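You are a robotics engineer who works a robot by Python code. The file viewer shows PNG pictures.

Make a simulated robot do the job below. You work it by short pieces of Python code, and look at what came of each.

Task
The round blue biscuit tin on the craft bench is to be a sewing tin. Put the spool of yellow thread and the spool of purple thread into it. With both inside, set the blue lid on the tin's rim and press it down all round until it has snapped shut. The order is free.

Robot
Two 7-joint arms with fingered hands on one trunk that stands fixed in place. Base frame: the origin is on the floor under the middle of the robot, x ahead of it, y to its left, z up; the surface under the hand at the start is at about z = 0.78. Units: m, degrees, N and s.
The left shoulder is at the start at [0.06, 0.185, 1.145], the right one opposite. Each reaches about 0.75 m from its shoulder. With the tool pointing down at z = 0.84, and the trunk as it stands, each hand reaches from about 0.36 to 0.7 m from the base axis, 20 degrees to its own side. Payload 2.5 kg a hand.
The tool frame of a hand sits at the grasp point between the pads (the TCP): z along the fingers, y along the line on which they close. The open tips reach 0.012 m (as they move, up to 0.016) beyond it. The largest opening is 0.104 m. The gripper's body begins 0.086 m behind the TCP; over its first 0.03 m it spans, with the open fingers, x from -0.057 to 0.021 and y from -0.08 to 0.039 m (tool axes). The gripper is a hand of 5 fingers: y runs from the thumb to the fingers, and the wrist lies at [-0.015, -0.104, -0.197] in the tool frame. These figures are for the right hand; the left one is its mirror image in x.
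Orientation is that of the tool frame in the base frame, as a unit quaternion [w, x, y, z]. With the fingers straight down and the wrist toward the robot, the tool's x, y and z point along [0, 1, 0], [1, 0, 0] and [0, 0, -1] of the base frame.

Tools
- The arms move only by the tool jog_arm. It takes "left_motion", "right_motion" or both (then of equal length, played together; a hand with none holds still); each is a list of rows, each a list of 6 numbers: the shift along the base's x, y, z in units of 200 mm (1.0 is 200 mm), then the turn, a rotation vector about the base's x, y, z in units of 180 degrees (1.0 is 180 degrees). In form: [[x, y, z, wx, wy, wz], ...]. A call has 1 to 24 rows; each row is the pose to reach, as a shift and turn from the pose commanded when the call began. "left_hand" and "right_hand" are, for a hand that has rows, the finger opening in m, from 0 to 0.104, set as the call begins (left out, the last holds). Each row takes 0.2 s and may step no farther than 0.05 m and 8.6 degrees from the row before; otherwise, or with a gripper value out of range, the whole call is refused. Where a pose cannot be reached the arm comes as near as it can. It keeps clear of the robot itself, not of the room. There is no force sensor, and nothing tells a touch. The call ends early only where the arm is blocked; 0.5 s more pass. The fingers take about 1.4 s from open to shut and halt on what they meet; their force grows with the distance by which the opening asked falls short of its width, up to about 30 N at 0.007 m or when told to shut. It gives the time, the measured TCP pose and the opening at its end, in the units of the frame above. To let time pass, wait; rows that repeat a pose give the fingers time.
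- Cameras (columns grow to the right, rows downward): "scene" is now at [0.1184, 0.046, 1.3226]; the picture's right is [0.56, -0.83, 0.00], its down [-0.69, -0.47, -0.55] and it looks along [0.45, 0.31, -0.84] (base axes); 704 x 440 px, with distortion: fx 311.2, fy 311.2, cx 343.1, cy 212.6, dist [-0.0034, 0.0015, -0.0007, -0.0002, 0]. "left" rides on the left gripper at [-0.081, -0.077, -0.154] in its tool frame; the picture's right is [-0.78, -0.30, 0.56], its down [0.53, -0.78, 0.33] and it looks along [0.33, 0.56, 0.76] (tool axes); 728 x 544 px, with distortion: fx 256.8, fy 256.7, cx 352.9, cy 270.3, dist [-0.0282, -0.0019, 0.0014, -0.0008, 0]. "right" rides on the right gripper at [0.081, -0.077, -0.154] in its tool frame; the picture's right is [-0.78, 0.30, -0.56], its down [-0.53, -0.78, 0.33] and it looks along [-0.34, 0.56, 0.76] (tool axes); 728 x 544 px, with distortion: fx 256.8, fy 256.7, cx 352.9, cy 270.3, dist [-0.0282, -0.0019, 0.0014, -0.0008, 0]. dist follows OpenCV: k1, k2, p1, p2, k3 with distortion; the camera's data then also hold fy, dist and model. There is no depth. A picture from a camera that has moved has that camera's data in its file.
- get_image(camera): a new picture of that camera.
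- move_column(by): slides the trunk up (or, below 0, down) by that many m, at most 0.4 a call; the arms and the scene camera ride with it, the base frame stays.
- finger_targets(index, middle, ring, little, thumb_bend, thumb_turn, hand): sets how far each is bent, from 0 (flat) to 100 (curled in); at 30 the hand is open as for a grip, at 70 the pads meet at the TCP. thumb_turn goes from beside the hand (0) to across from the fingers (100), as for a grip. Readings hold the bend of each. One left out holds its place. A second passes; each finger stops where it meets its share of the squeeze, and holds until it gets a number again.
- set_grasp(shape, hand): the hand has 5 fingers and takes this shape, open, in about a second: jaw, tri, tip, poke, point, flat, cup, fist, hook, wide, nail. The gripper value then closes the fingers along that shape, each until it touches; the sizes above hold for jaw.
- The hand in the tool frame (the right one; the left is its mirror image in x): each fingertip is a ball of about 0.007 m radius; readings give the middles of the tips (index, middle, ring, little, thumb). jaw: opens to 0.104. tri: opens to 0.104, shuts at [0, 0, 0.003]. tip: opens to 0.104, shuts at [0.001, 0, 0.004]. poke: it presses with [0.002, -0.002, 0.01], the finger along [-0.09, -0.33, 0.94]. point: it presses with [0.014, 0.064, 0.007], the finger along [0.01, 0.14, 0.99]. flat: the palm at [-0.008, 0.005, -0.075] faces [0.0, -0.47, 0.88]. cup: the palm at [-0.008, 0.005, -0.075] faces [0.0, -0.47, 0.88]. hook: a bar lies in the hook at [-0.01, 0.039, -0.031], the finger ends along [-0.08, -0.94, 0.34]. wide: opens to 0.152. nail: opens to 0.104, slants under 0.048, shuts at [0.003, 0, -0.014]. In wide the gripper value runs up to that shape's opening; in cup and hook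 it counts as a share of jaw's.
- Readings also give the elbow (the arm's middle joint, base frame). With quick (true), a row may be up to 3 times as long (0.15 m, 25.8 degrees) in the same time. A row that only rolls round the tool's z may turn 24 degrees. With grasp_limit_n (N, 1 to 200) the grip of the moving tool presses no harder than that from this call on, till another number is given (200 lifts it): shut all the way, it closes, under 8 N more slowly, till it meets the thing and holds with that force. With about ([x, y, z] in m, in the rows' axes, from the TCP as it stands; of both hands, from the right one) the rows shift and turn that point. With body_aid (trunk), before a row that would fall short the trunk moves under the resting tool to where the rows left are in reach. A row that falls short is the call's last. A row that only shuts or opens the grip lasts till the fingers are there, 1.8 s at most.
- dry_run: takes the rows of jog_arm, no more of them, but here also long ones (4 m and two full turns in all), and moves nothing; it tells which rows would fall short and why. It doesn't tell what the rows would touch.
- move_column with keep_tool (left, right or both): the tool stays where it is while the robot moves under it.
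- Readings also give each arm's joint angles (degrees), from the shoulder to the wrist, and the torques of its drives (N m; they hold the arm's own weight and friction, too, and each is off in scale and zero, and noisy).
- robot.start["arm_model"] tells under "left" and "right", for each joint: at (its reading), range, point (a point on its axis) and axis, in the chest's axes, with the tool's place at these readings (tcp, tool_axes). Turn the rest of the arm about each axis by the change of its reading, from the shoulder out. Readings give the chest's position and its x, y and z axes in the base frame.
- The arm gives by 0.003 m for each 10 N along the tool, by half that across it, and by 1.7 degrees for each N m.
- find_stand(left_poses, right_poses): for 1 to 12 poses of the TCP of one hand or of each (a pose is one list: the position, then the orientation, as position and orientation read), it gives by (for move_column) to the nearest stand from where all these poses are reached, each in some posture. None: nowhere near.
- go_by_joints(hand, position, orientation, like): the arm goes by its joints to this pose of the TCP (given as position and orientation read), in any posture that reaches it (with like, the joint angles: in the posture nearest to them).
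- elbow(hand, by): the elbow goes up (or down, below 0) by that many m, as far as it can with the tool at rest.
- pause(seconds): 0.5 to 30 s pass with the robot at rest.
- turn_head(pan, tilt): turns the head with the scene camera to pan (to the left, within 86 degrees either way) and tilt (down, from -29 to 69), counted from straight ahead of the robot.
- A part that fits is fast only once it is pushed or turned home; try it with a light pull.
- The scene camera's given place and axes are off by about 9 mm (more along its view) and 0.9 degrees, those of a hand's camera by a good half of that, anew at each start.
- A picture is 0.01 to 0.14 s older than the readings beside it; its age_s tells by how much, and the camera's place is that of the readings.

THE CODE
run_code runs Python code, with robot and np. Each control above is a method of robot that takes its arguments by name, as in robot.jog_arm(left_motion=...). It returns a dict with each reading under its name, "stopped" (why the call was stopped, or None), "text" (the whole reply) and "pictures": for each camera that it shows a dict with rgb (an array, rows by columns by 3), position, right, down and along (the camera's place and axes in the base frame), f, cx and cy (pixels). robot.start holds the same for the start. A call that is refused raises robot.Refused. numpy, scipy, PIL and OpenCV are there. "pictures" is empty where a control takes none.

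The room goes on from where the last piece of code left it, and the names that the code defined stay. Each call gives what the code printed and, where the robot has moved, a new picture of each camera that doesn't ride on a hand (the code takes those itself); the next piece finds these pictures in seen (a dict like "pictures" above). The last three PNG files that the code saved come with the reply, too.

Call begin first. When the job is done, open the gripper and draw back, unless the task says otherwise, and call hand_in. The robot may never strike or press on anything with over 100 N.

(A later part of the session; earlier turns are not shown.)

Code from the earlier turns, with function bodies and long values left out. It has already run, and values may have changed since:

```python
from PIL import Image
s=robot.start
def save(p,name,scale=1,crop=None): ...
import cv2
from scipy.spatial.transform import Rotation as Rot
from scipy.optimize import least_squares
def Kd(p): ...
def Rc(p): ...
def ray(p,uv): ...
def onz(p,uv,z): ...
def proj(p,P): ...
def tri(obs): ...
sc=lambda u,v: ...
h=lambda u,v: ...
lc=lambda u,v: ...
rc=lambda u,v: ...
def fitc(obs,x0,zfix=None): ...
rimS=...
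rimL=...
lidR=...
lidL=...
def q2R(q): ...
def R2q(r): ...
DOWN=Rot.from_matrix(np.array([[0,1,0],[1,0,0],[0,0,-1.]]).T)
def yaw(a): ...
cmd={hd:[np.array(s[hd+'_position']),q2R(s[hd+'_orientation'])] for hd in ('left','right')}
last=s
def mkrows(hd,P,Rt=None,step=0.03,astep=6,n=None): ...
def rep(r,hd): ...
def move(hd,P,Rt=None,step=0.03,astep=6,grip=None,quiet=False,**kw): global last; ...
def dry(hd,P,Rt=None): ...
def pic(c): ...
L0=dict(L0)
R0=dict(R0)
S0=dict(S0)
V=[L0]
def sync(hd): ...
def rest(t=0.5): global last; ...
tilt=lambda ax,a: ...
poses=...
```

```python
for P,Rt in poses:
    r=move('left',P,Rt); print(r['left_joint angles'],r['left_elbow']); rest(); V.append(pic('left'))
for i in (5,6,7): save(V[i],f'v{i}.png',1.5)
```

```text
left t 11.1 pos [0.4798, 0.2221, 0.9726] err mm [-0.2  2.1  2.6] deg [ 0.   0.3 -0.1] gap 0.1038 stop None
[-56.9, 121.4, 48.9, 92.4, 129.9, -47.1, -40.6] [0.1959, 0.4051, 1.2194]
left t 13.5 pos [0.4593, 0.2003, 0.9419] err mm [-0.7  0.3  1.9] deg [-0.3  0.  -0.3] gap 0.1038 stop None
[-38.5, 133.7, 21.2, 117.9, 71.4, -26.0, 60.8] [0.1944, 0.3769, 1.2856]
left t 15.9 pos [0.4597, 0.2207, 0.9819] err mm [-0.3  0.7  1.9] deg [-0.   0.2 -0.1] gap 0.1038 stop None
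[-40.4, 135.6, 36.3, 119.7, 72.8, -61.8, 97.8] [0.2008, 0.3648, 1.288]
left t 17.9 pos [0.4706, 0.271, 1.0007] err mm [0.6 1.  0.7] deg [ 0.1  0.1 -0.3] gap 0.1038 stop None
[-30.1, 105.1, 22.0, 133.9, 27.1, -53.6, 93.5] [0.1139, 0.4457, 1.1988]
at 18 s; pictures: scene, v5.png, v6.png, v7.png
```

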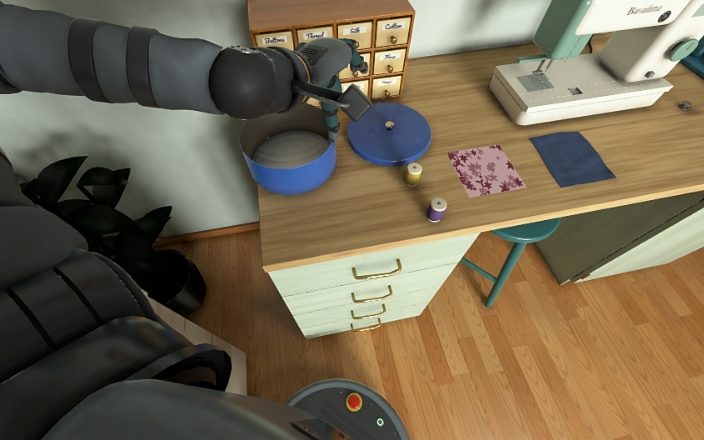

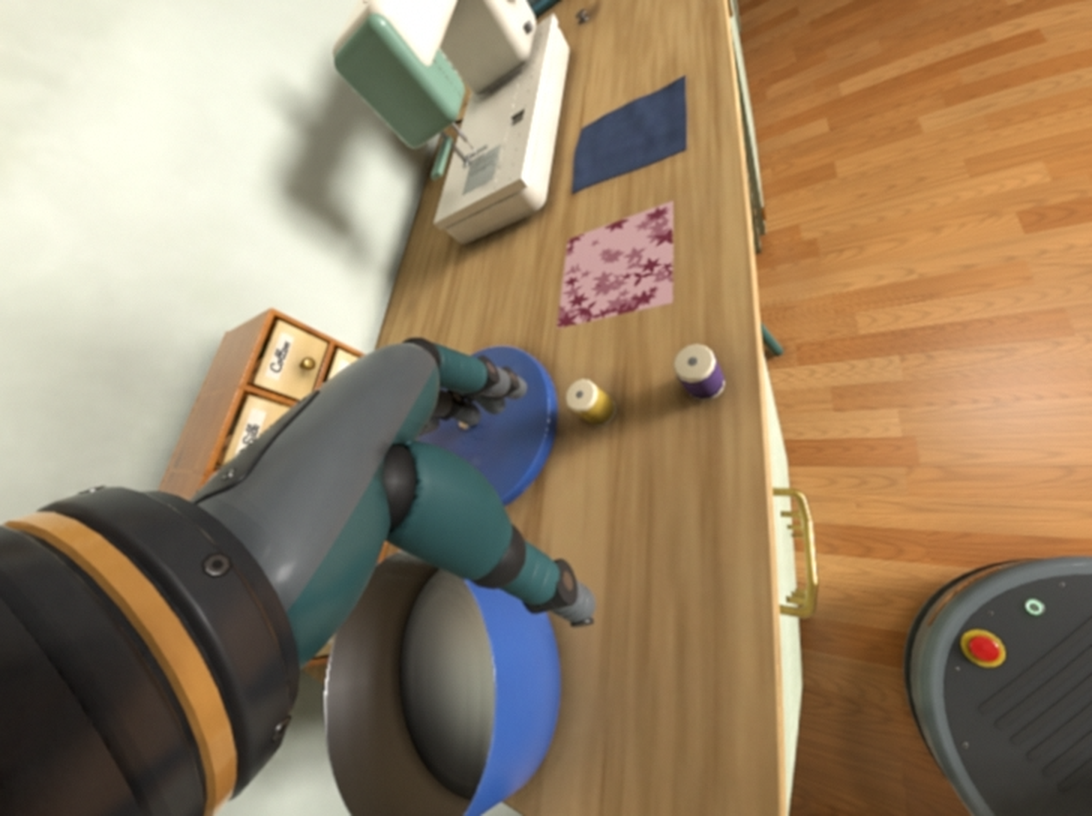

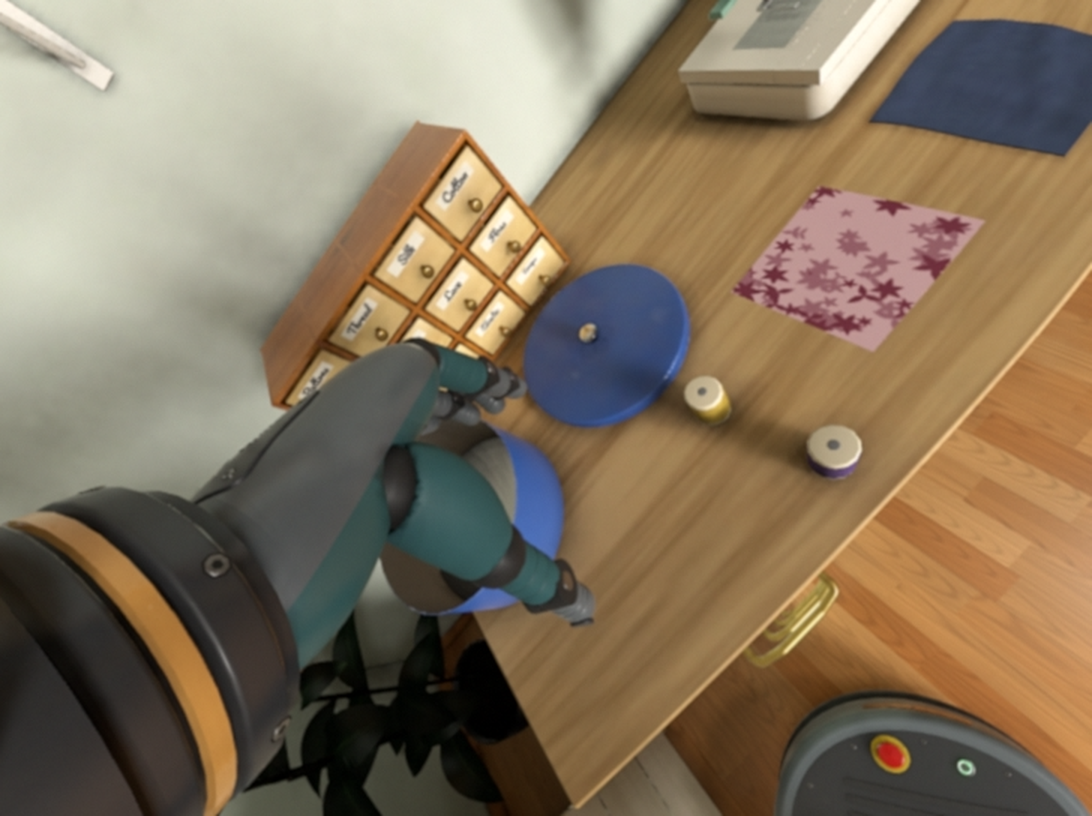

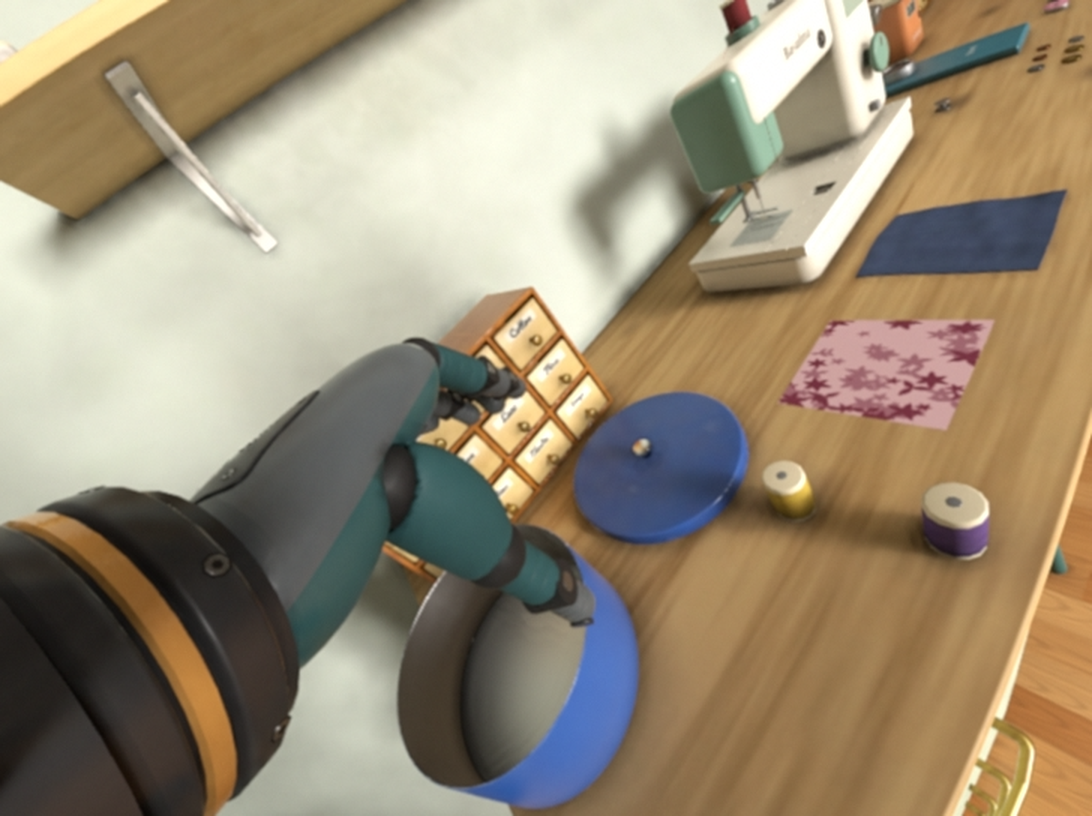

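```python
def ortho(p,z,x0,x1,y0,y1,res=0.0005):
    xs=np.arange(x0,x1,res);ys=np.arange(y0,y1,res);X,Y=np.meshgrid(xs,ys)
    uv=proj(p,np.c_[X.ravel(),Y.ravel(),np.full(X.size,z)]).astype(np.float32).reshape(X.shape+(2,))
    return cv2.remap(np.asarray(p['rgb']).astype(np.uint8),uv[...,0],uv[...,1],cv2.INTER_CUBIC)
def gray(a): return cv2.cvtColor(a,cv2.COLOR_RGB2GRAY).astype(np.float32)
def track(ref,views,P,half=0.016,srch=0.02,res=0.0005):
    t=gray(ortho(ref,P[2],P[0]-half,P[0]+half+1e-6,P[1]-half,P[1]+half+1e-6,res)); out={}
    for i,p in enumerate(views):
        im=gray(ortho(p,P[2],P[0]-half-srch,P[0]+half+srch+1e-6,P[1]-half-srch,P[1]+half+srch+1e-6,res))
        m=cv2.matchTemplate(im,t,cv2.TM_CCOEFF_NORMED); _,mx,_,(a,b)=cv2.minMaxLoc(m)
        if mx<0.8 or a in(0,m.shape[1]-1) or b in (0,m.shape[0]-1): continue
        da=0.5*(m[b,a-1]-m[b,a+1])/(m[b,a-1]-2*m[b,a]+m[b,a+1]); db=0.5*(m[b-1,a]-m[b+1,a])/(m[b-1,a]-2*m[b,a]+m[b+1,a])
        Q=np.array([P[0]-srch+(a+da)*res,P[1]-srch+(b+db)*res,P[2]]); uv=proj(p,Q)[0]
        H,W=p['rgb'].shape[:2]
        if 8<uv[0]<W-8 and 8<uv[1]<H-8: out[i]=uv
    return out
views=V+[R0,S0]
ref=V[6]
pts=[]
for uv in [(735,292),(873,350),(985,220),(820,187),(850,240),(890,207),(950,228),(935,262),(875,270),(820,275),(770,288),(830,320),(870,292),(787,247),(870,122),(1064,155)]:
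    pts.append(onz(ref,h(*uv),0.778))
tr=[track(ref,views,P) for P in pts]
for uv in [(702,392),(833,445)]:
    P=onz(ref,h(*uv),0.823); pts.append(P); tr.append(track(ref,views,P,half=0.009,srch=0.018))
print([len(t) for t in tr]); print(tr[-1],tr[-2])
def corr(p,x):
    q=dict(p); R_=Rc(p); Rn=R_@Rot.from_rotvec(x[3:]).as_matrix()
    q['position']=np.array(p['position'])+R_@x[:3]; q['right'],q['down'],q['along']=Rn.T; return q
ci={'left':0,'right':1,'scene':2}
def BA(views,pts,tr):
    def res(x):
        c=x[:18].reshape(3,6); Ps=x[18:].reshape(-1,3); vv=[corr(p,c[ci[p['cam']]]) for p in views]; o=[]
        for i,p in enumerate(vv):
            idx=[j for j,t in enumerate(tr) if i in t]
            if idx: o.append(((proj(p,Ps[idx])-np.array([tr[j][i] for j in idx]))/0.4).ravel())
        o.append((c/np.array([[.003]*3+[.006]*3]*2+[[.006]*3+[.01]*3])).ravel())
        return np.concatenate(o)
    r=least_squares(res,np.r_[np.zeros(18),np.ravel(pts)],loss='soft_l1',x_scale=0.001)
    return r
r=BA(views,pts,tr); C=r.x[:18].reshape(3,6); print(C[:,:3]*1000,np.degrees(C[:,3:])); print(r.x[18:].reshape(-1,3)); print(np.percentile(np.abs(r.fun[:-18])*.4,[50,90,99]))
cov=np.linalg.inv(r.jac.T@r.jac); print(np.sqrt(np.diag(cov))[:24]*1000)
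```

```text
[10, 10, 9, 8, 9, 9, 9, 10, 10, 9, 9, 10, 10, 8, 10, 1, 10, 10]
{0: array([569.5095, 144.2076]), 1: array([584.5695, 184.0086]), 2: array([661.8804, 224.0605]), 3: array([495.1132, 235.1772]), 4: array([419.5513, 239.9928]), 5: array([461.4126, 240.7237]), 6: array([555.1658, 296.5058]), 7: array([635.3688, 334.5949]), 8: array([202.3513, 338.5771]), 9: array([439.1007, 203.3766])} {0: array([504.9543, 157.7758]), 1: array([504.0536, 195.3579]), 2: array([551.134 , 231.1364]), 3: array([428.2741, 270.0813]), 4: array([376.1572, 292.3751]), 5: array([386.3807, 262.7854]), 6: array([467.8251, 261.167 ]), 7: array([521.0275, 316.9494]), 8: array([170.6275, 273.61  ]), 9: array([414.7195, 167.7317])}
[[ 1.3564  1.1547 -5.013 ]
 [ 2.2142 -3.1182  3.6551]
 [ 1.1199  2.0294 13.3557]] [[ 0.6523 -0.8381  0.0014]
 [ 0.2782 -0.0782  0.2146]
 [-0.1215 -0.1234  0.274 ]]
[[ 0.6758  0.1293  0.7825]
 [ 0.5876  0.0417  0.7815]
 [ 0.6774 -0.0493  0.783 ]
 [ 0.7659  0.0415  0.7839]
 [ 0.6956  0.0334  0.7829]
 [ 0.7171  0.0001  0.7831]
 [ 0.6791 -0.0288  0.7826]
 [ 0.6519 -0.0122  0.7825]
 [ 0.6587  0.0244  0.7826]
 [ 0.6684  0.0611  0.7827]
 [ 0.6692  0.1002  0.7827]
 [ 0.622   0.0631  0.7821]
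 [ 0.6393  0.0321  0.7822]
 [ 0.7092  0.0794  0.7829]
 [ 0.8201 -0.0112  0.7861]
 [ 0.8486 -0.2079  0.6207]
 [ 0.5577  0.1634  0.8266]
 [ 0.5036  0.0854  0.8262]]
[0.1536 0.3963 0.9251]
[0.5241 0.421  0.5419 0.7766 0.9516 0.6061 2.1177 2.2668 1.1187 4.0019
 4.138  4.0406 3.4624 3.6911 5.329  5.7347 5.6429 4.4052 0.9196 0.4214
 1.1717 0.5963 0.5241 1.019 ]
at 18 s; pictures: none, as the robot has not moved
```

```python
from scipy.ndimage import map_coordinates, gaussian_filter
def cc(p): return corr(p,C[ci[p['cam']]])
VC=[cc(p) for p in V]; RC=cc(R0); SC=cc(S0)
print('rim',fitc([(SC,rimS),(VC[0],rimL)],[.46,.41,.1,.88]))
print('lid',fitc([(RC,lidR),(VC[0],lidL)],[.65,.27,.1,.8]))
print('knob',tri([(VC[0],h(647,259)),(VC[1],h(625,307)),(VC[2],h(654,350)),(VC[3],h(523,458)),(VC[6],h(587,332)),(VC[7],h(641,446)),(RC,h(213,271))]))
def circ(c,r,z,n=180,a0=0,a1=360):
    a=np.radians(np.linspace(a0,a1,n,endpoint=False)); return np.c_[c[0]+r*np.cos(a),c[1]+r*np.sin(a),np.full(n,z)]
def overlay(p,sets,name=None,scale=4,margin=20,crop=None,cols=[(255,0,0),(0,255,0),(255,255,0),(255,0,255),(0,255,255)]):
    uvs=[proj(p,S_) for S_ in sets]; al=np.vstack(uvs); H,W=p['rgb'].shape[:2]
    if crop is None: crop=(int(max(0,al[:,0].min()-margin)),int(max(0,al[:,1].min()-margin)),int(min(W,al[:,0].max()+margin)),int(min(H,al[:,1].max()+margin)))
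    im=np.array(Image.fromarray(np.asarray(p['rgb']).astype(np.uint8)).crop(crop).resize(((crop[2]-crop[0])*scale,(crop[3]-crop[1])*scale),Image.BICUBIC))
    for k,uv in enumerate(uvs):
        for u,v in uv: cv2.circle(im,(int(round((u-crop[0]+.5)*scale-.5)),int(round((v-crop[1]+.5)*scale-.5))),1,cols[k%len(cols)],-1)
    if name: Image.fromarray(im).save(name); print(name,'crop',crop,'scale',scale)
    return im
x,_=fitc([(SC,rimS),(VC[0],rimL)],[.46,.41,.1,.88])
for k,i in enumerate((1,2,7)): overlay(VC[i],[circ(x,x[2],x[3],90),circ(x,x[2],.781,90)],f'o{k}.png',scale=5)
```

```text
rim (array([0.4623, 0.413 , 0.0963, 0.8679]), np.float64(0.003681868548385897))
lid (array([0.6551, 0.273 , 0.0972, 0.7989]), np.float64(0.00231981562302587))
knob (array([0.6579, 0.2753, 0.8125]), [0.0019, 0.0002, 0.0007, 0.0011, 0.0007, 0.0013, 0.0008])
o0.png crop (310, 243, 481, 414) scale 5
o1.png crop (313, 293, 517, 513) scale 5
o2.png crop (242, 332, 446, 544) scale 5
at 18 s; pictures: o0.png, o1.png, o2.png
```

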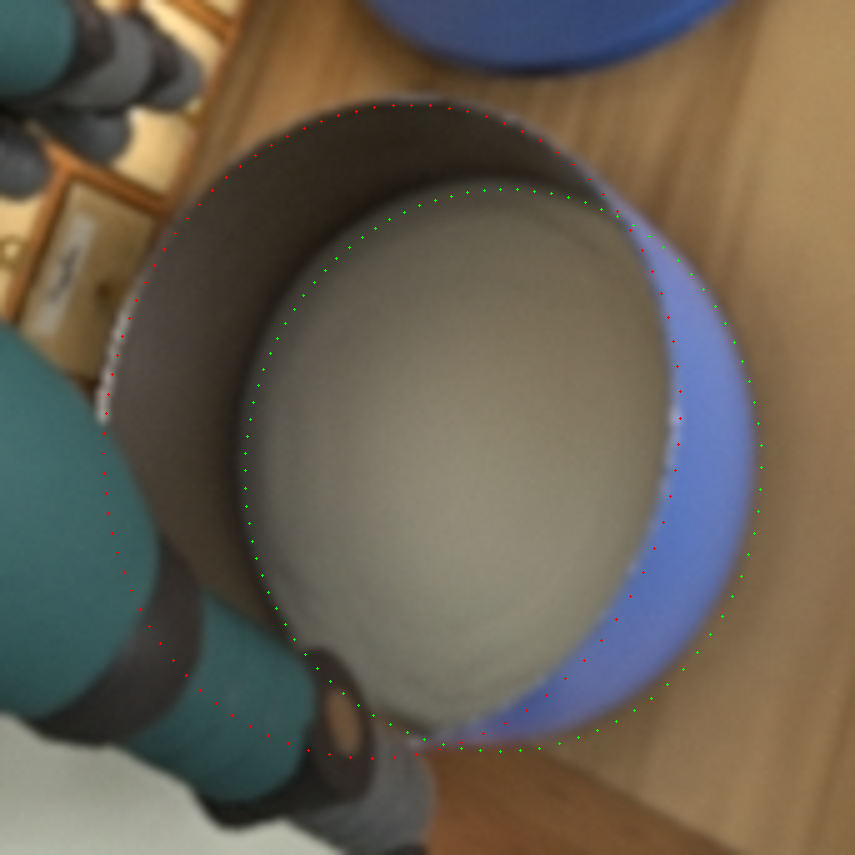

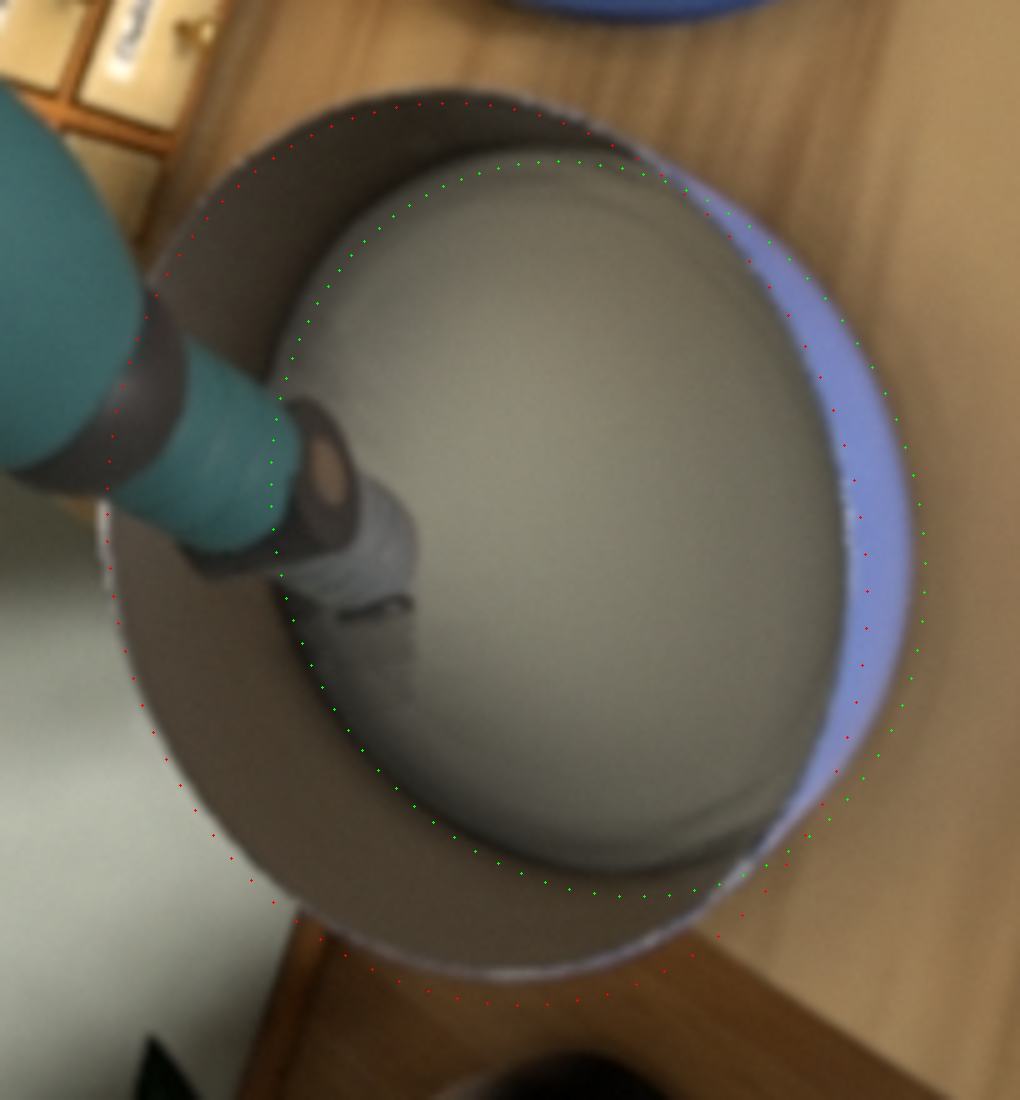

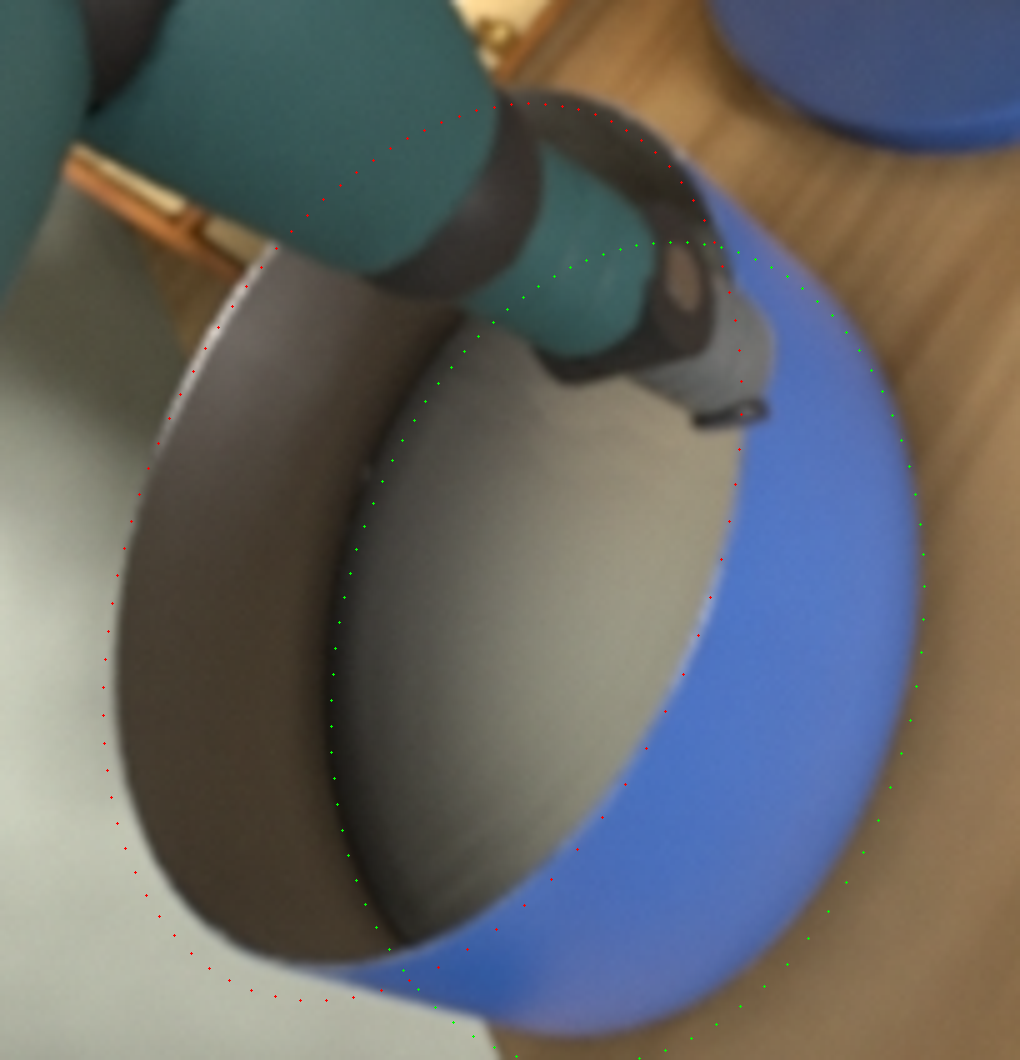

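```python
cp=lambda crop,k,L_:[(crop[0]+(u+.5)/k-.5,crop[1]+(v+.5)/k-.5) for u,v in L_]
rim1=cp((310,243),5,[(103,405),(122,320),(190,205),(280,130),(410,95),(520,120),(600,190),(650,280),(676,415),(665,490),(632,572),(570,660),(480,722)])
rim2=cp((313,293),5,[(103,520),(160,260),(300,128),(450,88),(600,132),(740,255),(810,380),(848,520),(835,700),(790,810),(730,885),(650,940),(510,976),(360,945),(200,805),(125,650)])
rim7=cp((242,332),5,[(265,255),(215,335),(165,430),(120,620),(130,790),(200,920),(320,965),(450,930),(580,820),(690,660),(742,450),(720,235),(640,122),(540,90)])
T,e=fitc([(VC[1],rim1),(VC[2],rim2),(VC[7],rim7)],[.46,.41,.1,.88]); print(T,e)
print(fitc([(VC[1],rim1),(VC[2],rim2),(VC[7],rim7),(VC[0],rimL),(SC,rimS)],[.46,.41,.1,.88]))
overlay(VC[5],[circ(T,T[2],T[3],90),circ(T,T[2],.781,90)],'o0.png',scale=4)
K=np.array([.6579,.2753,.8125])
ims=[]
for p in [VC[i] for i in (0,1,2,3,6,7)]+[RC,SC]:
    u,v=proj(p,K)[0].astype(int); ims.append(np.array(Image.fromarray(p['rgb']).crop((u-15,v-15,u+15,v+15)).resize((300,300),Image.BICUBIC)))
Image.fromarray(np.vstack([np.hstack(ims[:4]),np.hstack(ims[4:])])).save('o1.png')
overlay(VC[7],[circ(K,.097,.797,90),circ(K,.097,.781,90)],'o2.png',scale=6)
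```

```text
[0.4675 0.4147 0.0971 0.8646] 0.0014267438784333758
(array([0.4667, 0.4152, 0.0974, 0.8637]), np.float64(0.0054860856516227435))
o0.png crop (195, 345, 393, 544) scale 4
o2.png crop (362, 241, 515, 381) scale 6
at 18 s; pictures: o0.png, o1.png, o2.png
```

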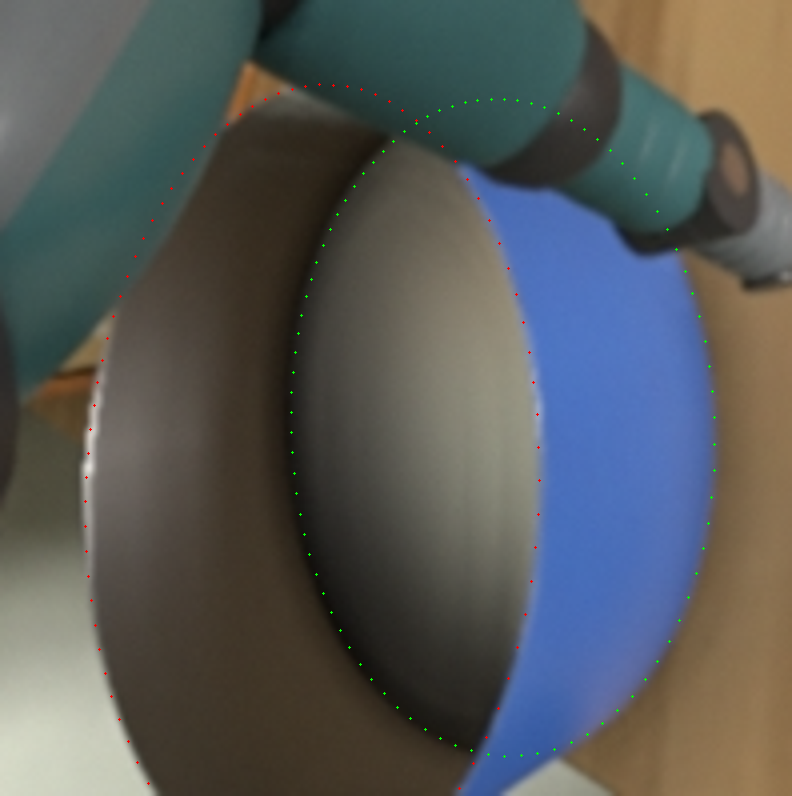

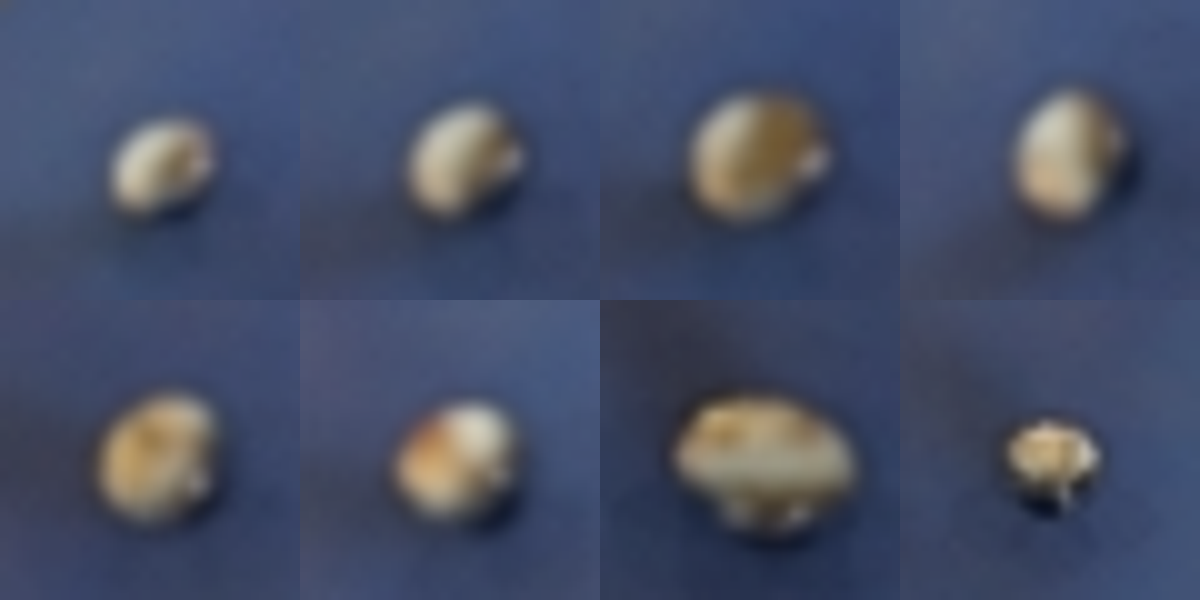

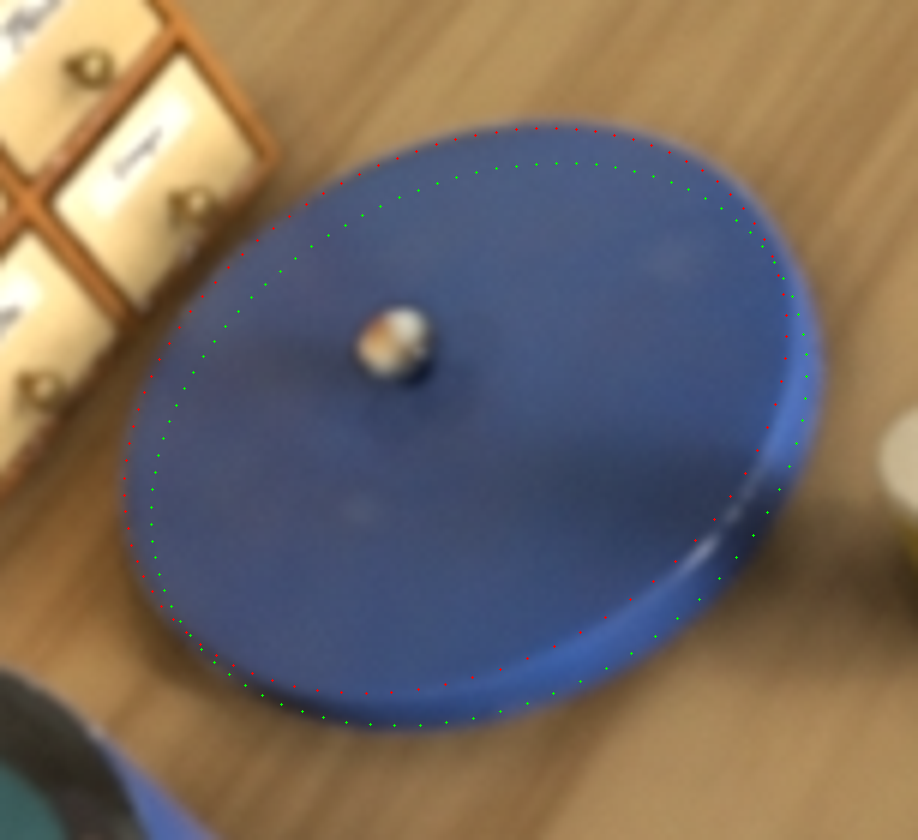

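```python
PUR=np.array([.5036,.0854]);YEL=np.array([.5577,.1634])
def dryseq(hd,seq):
    p0,r0=cmd[hd]; rows=[]
    for P,Rt in seq: rows.append([float(x) for x in list((np.array(P)-p0)/0.2)+list((Rt*r0.inv()).as_rotvec()/np.pi)])
    print(robot.dry_run(**{hd+'_motion':rows})['text'].split('\n')[0])
for a in (0,-20,-40):
    print(a)
    dryseq('left',[([*PUR,.93],yaw(a)),([*PUR,.87],yaw(a)),([*PUR,.808],yaw(a)),([*PUR,.93],yaw(a)),([.4675,.4147,.94],yaw(a)),([.4675,.4147,.81],yaw(a))])
    dryseq('left',[([*YEL,.93],yaw(a)),([*YEL,.87],yaw(a)),([*YEL,.808],yaw(a)),([*YEL,.93],yaw(a)),([.4675,.4147,.94],yaw(a)),([.4675,.4147,.81],yaw(a))])
    dryseq('left',[([*K[:2],.93],yaw(a)),([*K[:2],.87],yaw(a)),([*K[:2],.808],yaw(a)),([*K[:2],.93],yaw(a)),([.4675,.4147,.94],yaw(a)),([.4675,.4147,.88],yaw(a))])
```

```text
0
left hand would fall short: row 1, 2, 3, 4 (row 1: joint 1, 2 at its end (1 is at the shoulder); short by 0.01 m and 1.0 degrees; another posture of the arm reaches the last pose; with body_aid the robot looks for a place from which the rows are in reach)
left hand would fall short: row 2, 3, 4 (row 2: joint 1, 2 at its end (1 is at the shoulder); short by 0.029 m and 0.0 degrees; another posture of the arm reaches the last pose; with body_aid the robot looks for a place from which the rows are in reach)
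left hand would fall short: row 1, 2, 3, 4 (row 1: joint 1, 2 at its end (1 is at the shoulder); short by 0.028 m and 4.0 degrees; another posture of the arm reaches the last pose; with body_aid the robot looks for a place from which the rows are in reach)
-20
left hand would fall short: row 2, 3, 4, 6 (row 2: joint 1, 2 at its end (1 is at the shoulder); short by 0.031 m and 0.0 degrees; another posture of the arm reaches the last pose; with body_aid the robot looks for a place from which the rows are in reach)
left hand would fall short: row 2, 3, 4, 6 (row 2: joint 1, 2 at its end (1 is at the shoulder); short by 0.012 m and 0.0 degrees; another posture of the arm reaches the last pose; with body_aid the robot looks for a place from which the rows are in reach)
left hand would fall short: row 1, 2, 3, 4, 5 (row 1: joint 1, 2 at its end (1 is at the shoulder); short by 0.032 m and 6.0 degrees; another posture of the arm reaches the last pose; with body_aid the robot looks for a place from which the rows are in reach)
-40
left hand would fall short: row 2, 3, 4, 6 (row 2: joint 1, 2 at its end (1 is at the shoulder); short by 0.021 m and 0.0 degrees; another posture of the arm reaches the last pose; with body_aid the robot looks for a place from which the rows are in reach)
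left hand would fall short: row 2, 3, 4, 6 (row 2: joint 1, 2 at its end (1 is at the shoulder); short by 0.025 m and 0.0 degrees; another posture of the arm reaches the last pose; with body_aid the robot looks for a place from which the rows are in reach)
left hand would fall short: row 1, 2, 3, 4, 5 (row 1: joint 1, 2 at its end (1 is at the shoulder); short by 0.043 m and 12.0 degrees; another posture of the arm reaches the last pose; with body_aid the robot looks for a place from which the rows are in reach)
at 18 s; pictures: scene
```

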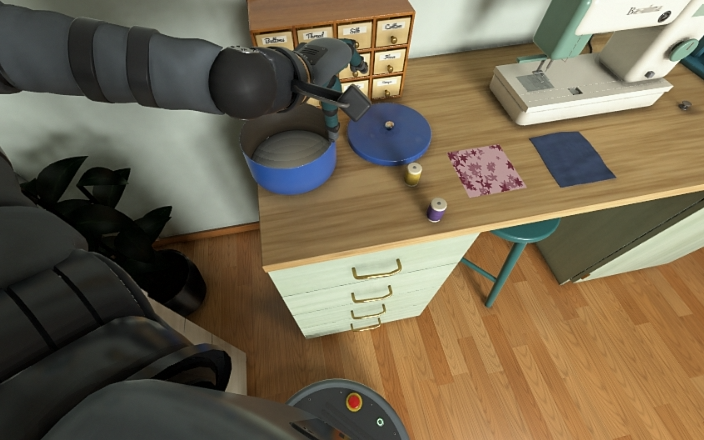

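```python
AM=s['arm_model']
def fk(hd,q,rd=None,full=False):
    rd=rd or last; m=AM[hd]; Rm=np.eye(3); t=np.zeros(3); P=[]
    for i in range(7):
        P.append(Rm@np.array(m['point'][i])+t)
        ax=np.array(m['axis'][i]); ax/=np.linalg.norm(ax); Ri=Rot.from_rotvec(ax*np.radians(q[i]-m['at'][i])).as_matrix(); pt=np.array(m['point'][i])
        t=t+Rm@(pt-Ri@pt); Rm=Rm@Ri
    Cx=np.array(rd['chest axes']).T; c=np.array(rd['chest position'])
    p=Cx@(Rm@np.array(m['tcp'])+t)+c; Rr=Cx@Rm@np.array(m['tool_axes']).T
    if full: return p,Rot.from_matrix(Rr),np.array([Cx@x+c for x in P])
    return p,Rot.from_matrix(Rr)
print(fk('left',last['left_joint angles'])[0],last['left_position'],last['chest position'])
def ik(hd,P,Rt,q0,w=0.002,rd=None):
    rg=np.array(AM[hd]['range']); mid=rg.mean(1); hw=(rg[:,1]-rg[:,0])/2
    def res(q):
        p,r_=fk(hd,q,rd); return np.r_[(p-P)*10,(r_*Rt.inv()).as_rotvec()*3,w*((q-mid)/hw)**3*5]
    r=least_squares(res,np.clip(q0,rg[:,0]+1,rg[:,1]-1),bounds=(rg[:,0],rg[:,1]),max_nfev=60)
    return r.x,np.linalg.norm(r.fun[:6]),np.min(np.minimum(r.x-rg[:,0],rg[:,1]-r.x))
for nm,P in [('pur',[*PUR,.808]),('purup',[*PUR,.94]),('yel',[*YEL,.808]),('lid',[*K[:2],.808]),('lidup',[*K[:2],.93]),('tinup',[.4675,.4147,.95]),('tin',[.4675,.4147,.81]),('here',[.45,.28,.97])]:
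    for a in (0,-25):
        q,e,mg=ik('left',np.array(P),yaw(a),np.array([90,40,-70,90,-100,60,-60.]))
        print(nm,a,np.round(q),round(e,3),round(mg),fk('left',q,full=True)[2][3])
```

```text
[0.4658 0.2695 1.0024] [0.4706, 0.2709, 1.0006] [0.0021, 0.0009, 1.1446]
pur 0 [  78.   33. -103.   97. -142.   62.  -97.] 0.0 22 [0.2889 0.315  1.0899]
pur -25 [  77.   39. -101.   95. -132.   43. -130.] 0.0 32 [0.2737 0.3385 1.0898]
purup 0 [  98.   36. -101.  105. -122.   70. -103.] 0.0 39 [0.2865 0.3274 1.1714]
purup -25 [  94.   43.  -97.  103. -112.   56. -137.] 0.0 35 [0.2699 0.3524 1.1585]
yel 0 [  77.   39. -100.   83. -134.   49. -115.] 0.0 30 [0.2738 0.3389 1.0912]
yel -25 [  80.   41. -105.   77. -107.   32. -158.] 0.0 14 [0.2701 0.3476 1.1038]
lid 0 [  76.   26.  -97.   30.  -90.   35. -172.] 0.072 0 [0.302  0.2838 1.0814]
lid -25 [  84.   37. -116.   57.  -90.   23. -172.] 0.7 0 [0.2833 0.3316 1.1147]
lidup 0 [  88.   32.  -91.   40.  -96.   51. -169.] 0.0 3 [0.2986 0.3088 1.1372]
lidup -25 [  97.   42. -109.   65.  -90.   39. -172.] 0.687 0 [0.2704 0.3513 1.163 ]
tinup 0 [  73.   83.  -71.   93.  -98.   56. -169.] 0.0 3 [0.1083 0.4496 1.1371]
tinup -25 [ 138.   79. -147.  102.  -96.   42. -172.] 0.823 0 [0.1126 0.4464 1.1808]
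tin 0 [  63.   77.  -87.   85. -104.   30. -165.] 0.0 7 [0.1296 0.4426 1.1107]
tin -25 [ 108.   72. -147.   91. -100.   12. -172.] 0.627 0 [0.1548 0.4362 1.1588]
here 0 [  86.   77.  -81.  117. -113.   67. -136.] 0.0 27 [0.138  0.4424 1.1433]
here -25 [ 115.   78. -114.  110.  -90.   52. -172.] 0.061 0 [0.1294 0.4437 1.1695]
at 18 s; pictures: none, as the robot has not moved
```

```python
for nm,P in [('pur',[*PUR,.808]),('purup',[*PUR,.94]),('yel',[*YEL,.808]),('lid',[*K[:2],.808]),('lidup',[*K[:2],.93]),('tinup',[.4675,.4147,.95]),('tin',[.4675,.4147,.81]),('here',[.45,.28,.97])]:
    for a in (20,0,-25):
        q,e,mg=ik('left',np.array(P),yaw(a),np.array([80,45,-80,90,60,-60,50.]))
        print(nm,a,np.round(q),round(e,3),round(mg),fk('left',q,full=True)[2][3])
```

```text
pur 20 [ 65.  27. -86.  94.  30. -83.  91.] 0.0 32 [0.2848 0.2892 1.04  ]
pur 0 [ 57.  33. -76.  97.  29. -72.  67.] 0.0 43 [0.2603 0.3146 1.0204]
pur -25 [ 56.  38. -72.  95.  43. -56.  34.] 0.0 49 [0.2473 0.3352 1.0236]
purup 20 [  97.   29. -100.  102.   57.  -85.   96.] 0.0 30 [0.3028 0.2978 1.1701]
purup 0 [ 88.  37. -90. 105.  54. -77.  73.] 0.0 38 [0.2864 0.3299 1.1388]
purup -25 [ 79.  42. -78. 103.  62. -66.  38.] 0.0 41 [0.2686 0.3509 1.1098]
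yel 20 [ 60.  33. -74.  82.  31. -73.  74.] 0.0 42 [0.2676 0.3142 1.0329]
yel 0 [ 57.  38. -69.  83.  37. -60.  50.] 0.0 55 [0.2514 0.3337 1.0282]
yel -25 [ 56.  40. -65.  77.  59. -49.  10.] 0.0 63 [0.2458 0.3427 1.0311]
lid 20 [ 68.  19. -64.  27.  45. -47.  34.] 0.0 25 [0.3043 0.2568 1.0578]
lid 0 [ 69.  18. -52.  17.  59. -43.  -7.] 0.0 15 [0.3068 0.254  1.0626]
lid -25 [ 73.  20. -70.   9. 102. -47. -51.] 0.202 7 [0.3098 0.2562 1.0743]
lidup 20 [ 80.  28. -69.  44.  50. -65.  38.] 0.0 42 [0.3028 0.2952 1.1101]
lidup 0 [ 78.  30. -61.  40.  61. -60.   8.] 0.0 38 [0.2989 0.3021 1.1055]
lidup -25 [ 87.  20. -73.   9.  99. -60. -44.] 0.05 7 [0.3183 0.2597 1.1355]
tinup 20 [ 63.  81. -59.  99.  63. -65.  41.] 0.0 45 [0.1151 0.4478 1.1278]
tinup 0 [ 54.  82. -49.  93.  79. -59.  10.] 0.0 51 [0.109  0.4488 1.1249]
tinup -25 [ 57.  78. -48.  79.  99. -65. -30.] 0.0 50 [0.1268 0.444  1.1164]
tin 20 [ 44.  75. -63.  91.  48. -45.  52.] 0.0 53 [0.1262 0.4396 1.0883]
tin 0 [ 31.  74. -46.  85.  71. -39.  10.] 0.0 59 [0.1169 0.4389 1.0761]
tin -25 [ 42.  71. -55.  70. 106. -44. -43.] 0.0 58 [0.1361 0.4339 1.0769]
here 20 [ 87.  72. -81. 120.  58. -81.  69.] 0.0 24 [0.1622 0.4337 1.1426]
here 0 [ 75.  76. -68. 117.  66. -70.  43.] 0.0 27 [0.1391 0.4417 1.1315]
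here -25 [ 66.  77. -58. 108.  85. -63.   5.] 0.0 36 [0.1326 0.4432 1.1244]
at 18 s; pictures: none, as the robot has not moved
```

```python
P=np.array([.46,.25,1.0])
q1,e,mg=ik('left',P,yaw(0),np.array([75,70,-68,117,66,-70,43.])); print(q1,e,mg)
q0=np.array(last['left_joint angles'])
for t in np.linspace(0,1,7):
    p,r_,J=fk('left',q0+(q1-q0)*t,full=True); print(p,J[3],J[5])
```

```text
[ 88.5157  70.3756 -76.626  116.0222  68.2822 -74.999   47.0812] 1.4246781239178884e-05 27.977806388831254
[0.4658 0.2695 1.0024] [0.1136 0.4422 1.2032] [0.2867 0.2662 1.1363]
[0.4576 0.3265 1.0034] [0.0864 0.4496 1.1867] [0.287  0.2965 1.1449]
[0.4488 0.3494 0.9929] [0.076  0.4532 1.1613] [0.2906 0.315  1.1473]
[0.4474 0.341  0.9802] [0.0839 0.453  1.1368] [0.3016 0.3193 1.1485]
[0.4523 0.3117 0.9751] [0.1071 0.449  1.1225] [0.3192 0.31   1.1549]
[0.4579 0.2765 0.9819] [0.1382 0.4416 1.1252] [0.3391 0.2901 1.1709]
[0.46 0.25 1.  ] [0.1678 0.4313 1.1473] [0.3555 0.265  1.1972]
at 18 s; pictures: none, as the robot has not moved
```

```python
last=robot.go_by_joints(hand='left',position=[float(x) for x in P],orientation=[float(x) for x in R2q(yaw(0))],like=[float(x) for x in q1]); print(last['text'][:900])
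cmd['left']=[P,yaw(0)]
last=robot.set_grasp(shape='tri',hand='left'); rep(last,'left'); print(last['left_fingertips'],last['left_bend'])
a=-20
dryseq('left',[([*PUR,.93],yaw(a)),([*PUR,.87],yaw(a)),([*PUR,.808],yaw(a)),([*PUR,.93],yaw(a)),([.4675,.4147,.94],yaw(a)),([.4675,.4147,.81],yaw(a))])
```

```text
time_s: 22.8
left_position: [0.4593, 0.2501, 1.001]
left_orientation: [-0.002, 0.707, 0.708, 0.001]
left_finger_gap: 0.1038
left_shape: jaw
left_bend: [30.0, 30.0, 30.0, 30.0, 30.0, 97.0]
left_fingertips: [[-0.0057, 0.0582, 0.0028], [0.0103, 0.0579, 0.004], [0.028, 0.0602, 0.0003], [0.0435, 0.0567, -0.0188], [-0.0001, -0.0585, 0.0018]]
left_joint angles: [84.6, 70.6, -71.8, 117.5, 67.4, -76.8, 47.3]
left_joint torques: [6.43, 0.99, 5.57, 0.06, -0.66, 0.6, 0.08]
left_elbow: [0.1655, 0.4319, 1.1412]
right_position: [0.4202, -0.2197, 1.081]
right_orientation: [0.0, 0.707, 0.707, 0.0]
right_finger_gap: 0.1038
right_shape: jaw
right_bend: [30.0, 30.0, 30.0, 30.0, 30.0, 97.0]
right_fingertips: [[0.0062, 0.0572, 0.0026], [-0.011, 0.0592, 0.0039], [-0.0275, 0.0592, 0.0], [-0.0434, 0.0565, -0.0187], [0.0002, -0.0587, 0.0021]]
right_joint angles: [96.5, 66.7, -65.1, 122.3, -101.8, 93.1, -127.3]
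ri
left t 23.7 pos [0.4593, 0.25, 1.0008] err mm [-0.7  0.   0.8] deg [0.2 0.2 0.1] gap 0.1023 stop None
[[-0.0083, 0.0581, 0.0026], [0.0086, 0.0599, 0.0042], [0.0254, -0.0061, -0.051], [0.0358, -0.0079, -0.0552], [-0.0001, -0.0585, 0.0018]] [31.0, 30.0, 92.0, 92.0, 30.0, 97.0]
every row is in reach
at 24 s; pictures: scene
```

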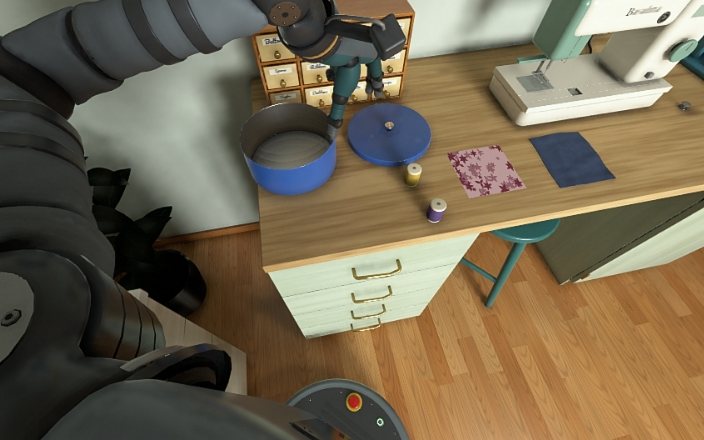

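```python
move('left',[*PUR,.92],yaw(-15),grip=0.06)
move('left',[*PUR,.86],step=0.015); rest(); rep(last,'left'); print(last['left_fingertips'])
def tips(hd,rd=None):
    rd=rd or last; return q2R(rd[hd+'_orientation']).apply(np.array(rd[hd+'_fingertips']))+np.array(rd[hd+'_position'])
p=cc(pic('left')); overlay(p,[circ(PUR,.016,.826,30),tips('left')[[0,1,4]]],'o0.png',scale=4,margin=50)
```

```text
left t 25.7 pos [0.5033, 0.0858, 0.9189] err mm [-0.3  0.4 -1.1] deg [0.  0.2 0.2] gap 0.0594 stop None
left t 27.2 pos [0.5045, 0.0849, 0.8601] err mm [ 0.9 -0.5  0.1] deg [0.  0.2 0.2] gap 0.0594 stop None
left t 27.7 pos [0.5043, 0.085, 0.8602] err mm [ 0.7 -0.4  0.2] deg [0.  0.2 0.2] gap 0.0594 stop None
[[-0.0096, 0.0373, 0.0046], [0.0088, 0.0369, 0.0041], [0.0255, -0.007, -0.055], [0.036, -0.0075, -0.0619], [-0.0003, -0.0369, 0.003]]
o0.png crop (286, 223, 443, 415) scale 4
at 28 s; pictures: scene, o0.png
```

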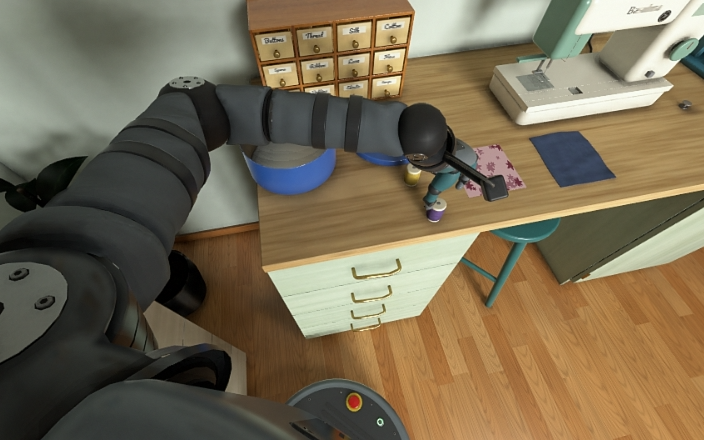

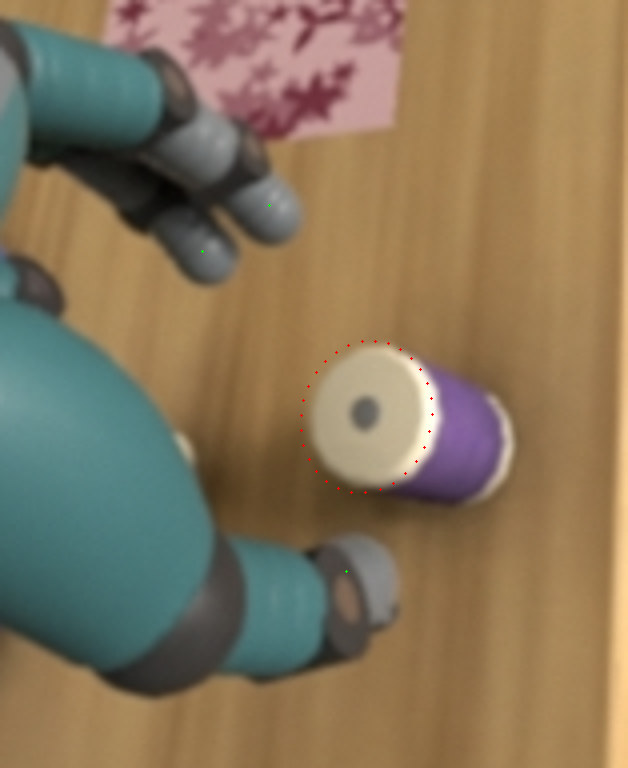

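```python
def grip(hd,w,n=1,**kw):
    global last
    last=robot.jog_arm(**{hd+'_motion':[[0.]*6]*n,hd+'_hand':w},**kw); rep(last,hd); return last
move('left',[PUR[0]-.0005,PUR[1]+.0003,.812],step=0.012)
grip('left',0.0,grasp_limit_n=10); rest(); print(last['left_fingertips'],last['left_finger_gap'])
save(pic('left'),'a.png',3,(250,200,480,430))
move('left',[*PUR,.85],step=0.01); rest(); print(last['left_fingertips'],last['left_finger_gap'])
save(pic('left'),'b.png',3,(250,200,480,430))
```

```text
left t 29.2 pos [0.5032, 0.0843, 0.8119] err mm [ 0.1 -1.4 -0.1] deg [0.  0.2 0.2] gap 0.0594 stop None
left t 31.1 pos [0.5016, 0.0868, 0.8111] err mm [-1.5  1.1 -0.9] deg [0.  0.2 0.2] gap 0.0228 stop None
[[-0.0085, 0.0147, 0.0044], [0.0092, 0.0169, 0.0039], [0.0249, -0.0081, -0.062], [0.036, -0.0077, -0.0664], [0.0003, -0.0211, 0.0031]] 0.0216
left t 32.9 pos [0.5032, 0.0856, 0.8513] err mm [-0.4  0.2  1.3] deg [0.  0.2 0.2] gap 0.0216 stop None
[[-0.0085, 0.0147, 0.0044], [0.0092, 0.0169, 0.0039], [0.0249, -0.004, -0.065], [0.0384, -0.0056, -0.0717], [0.0003, -0.0211, 0.0031]] 0.0216
at 33 s; pictures: scene, a.png, b.png
```

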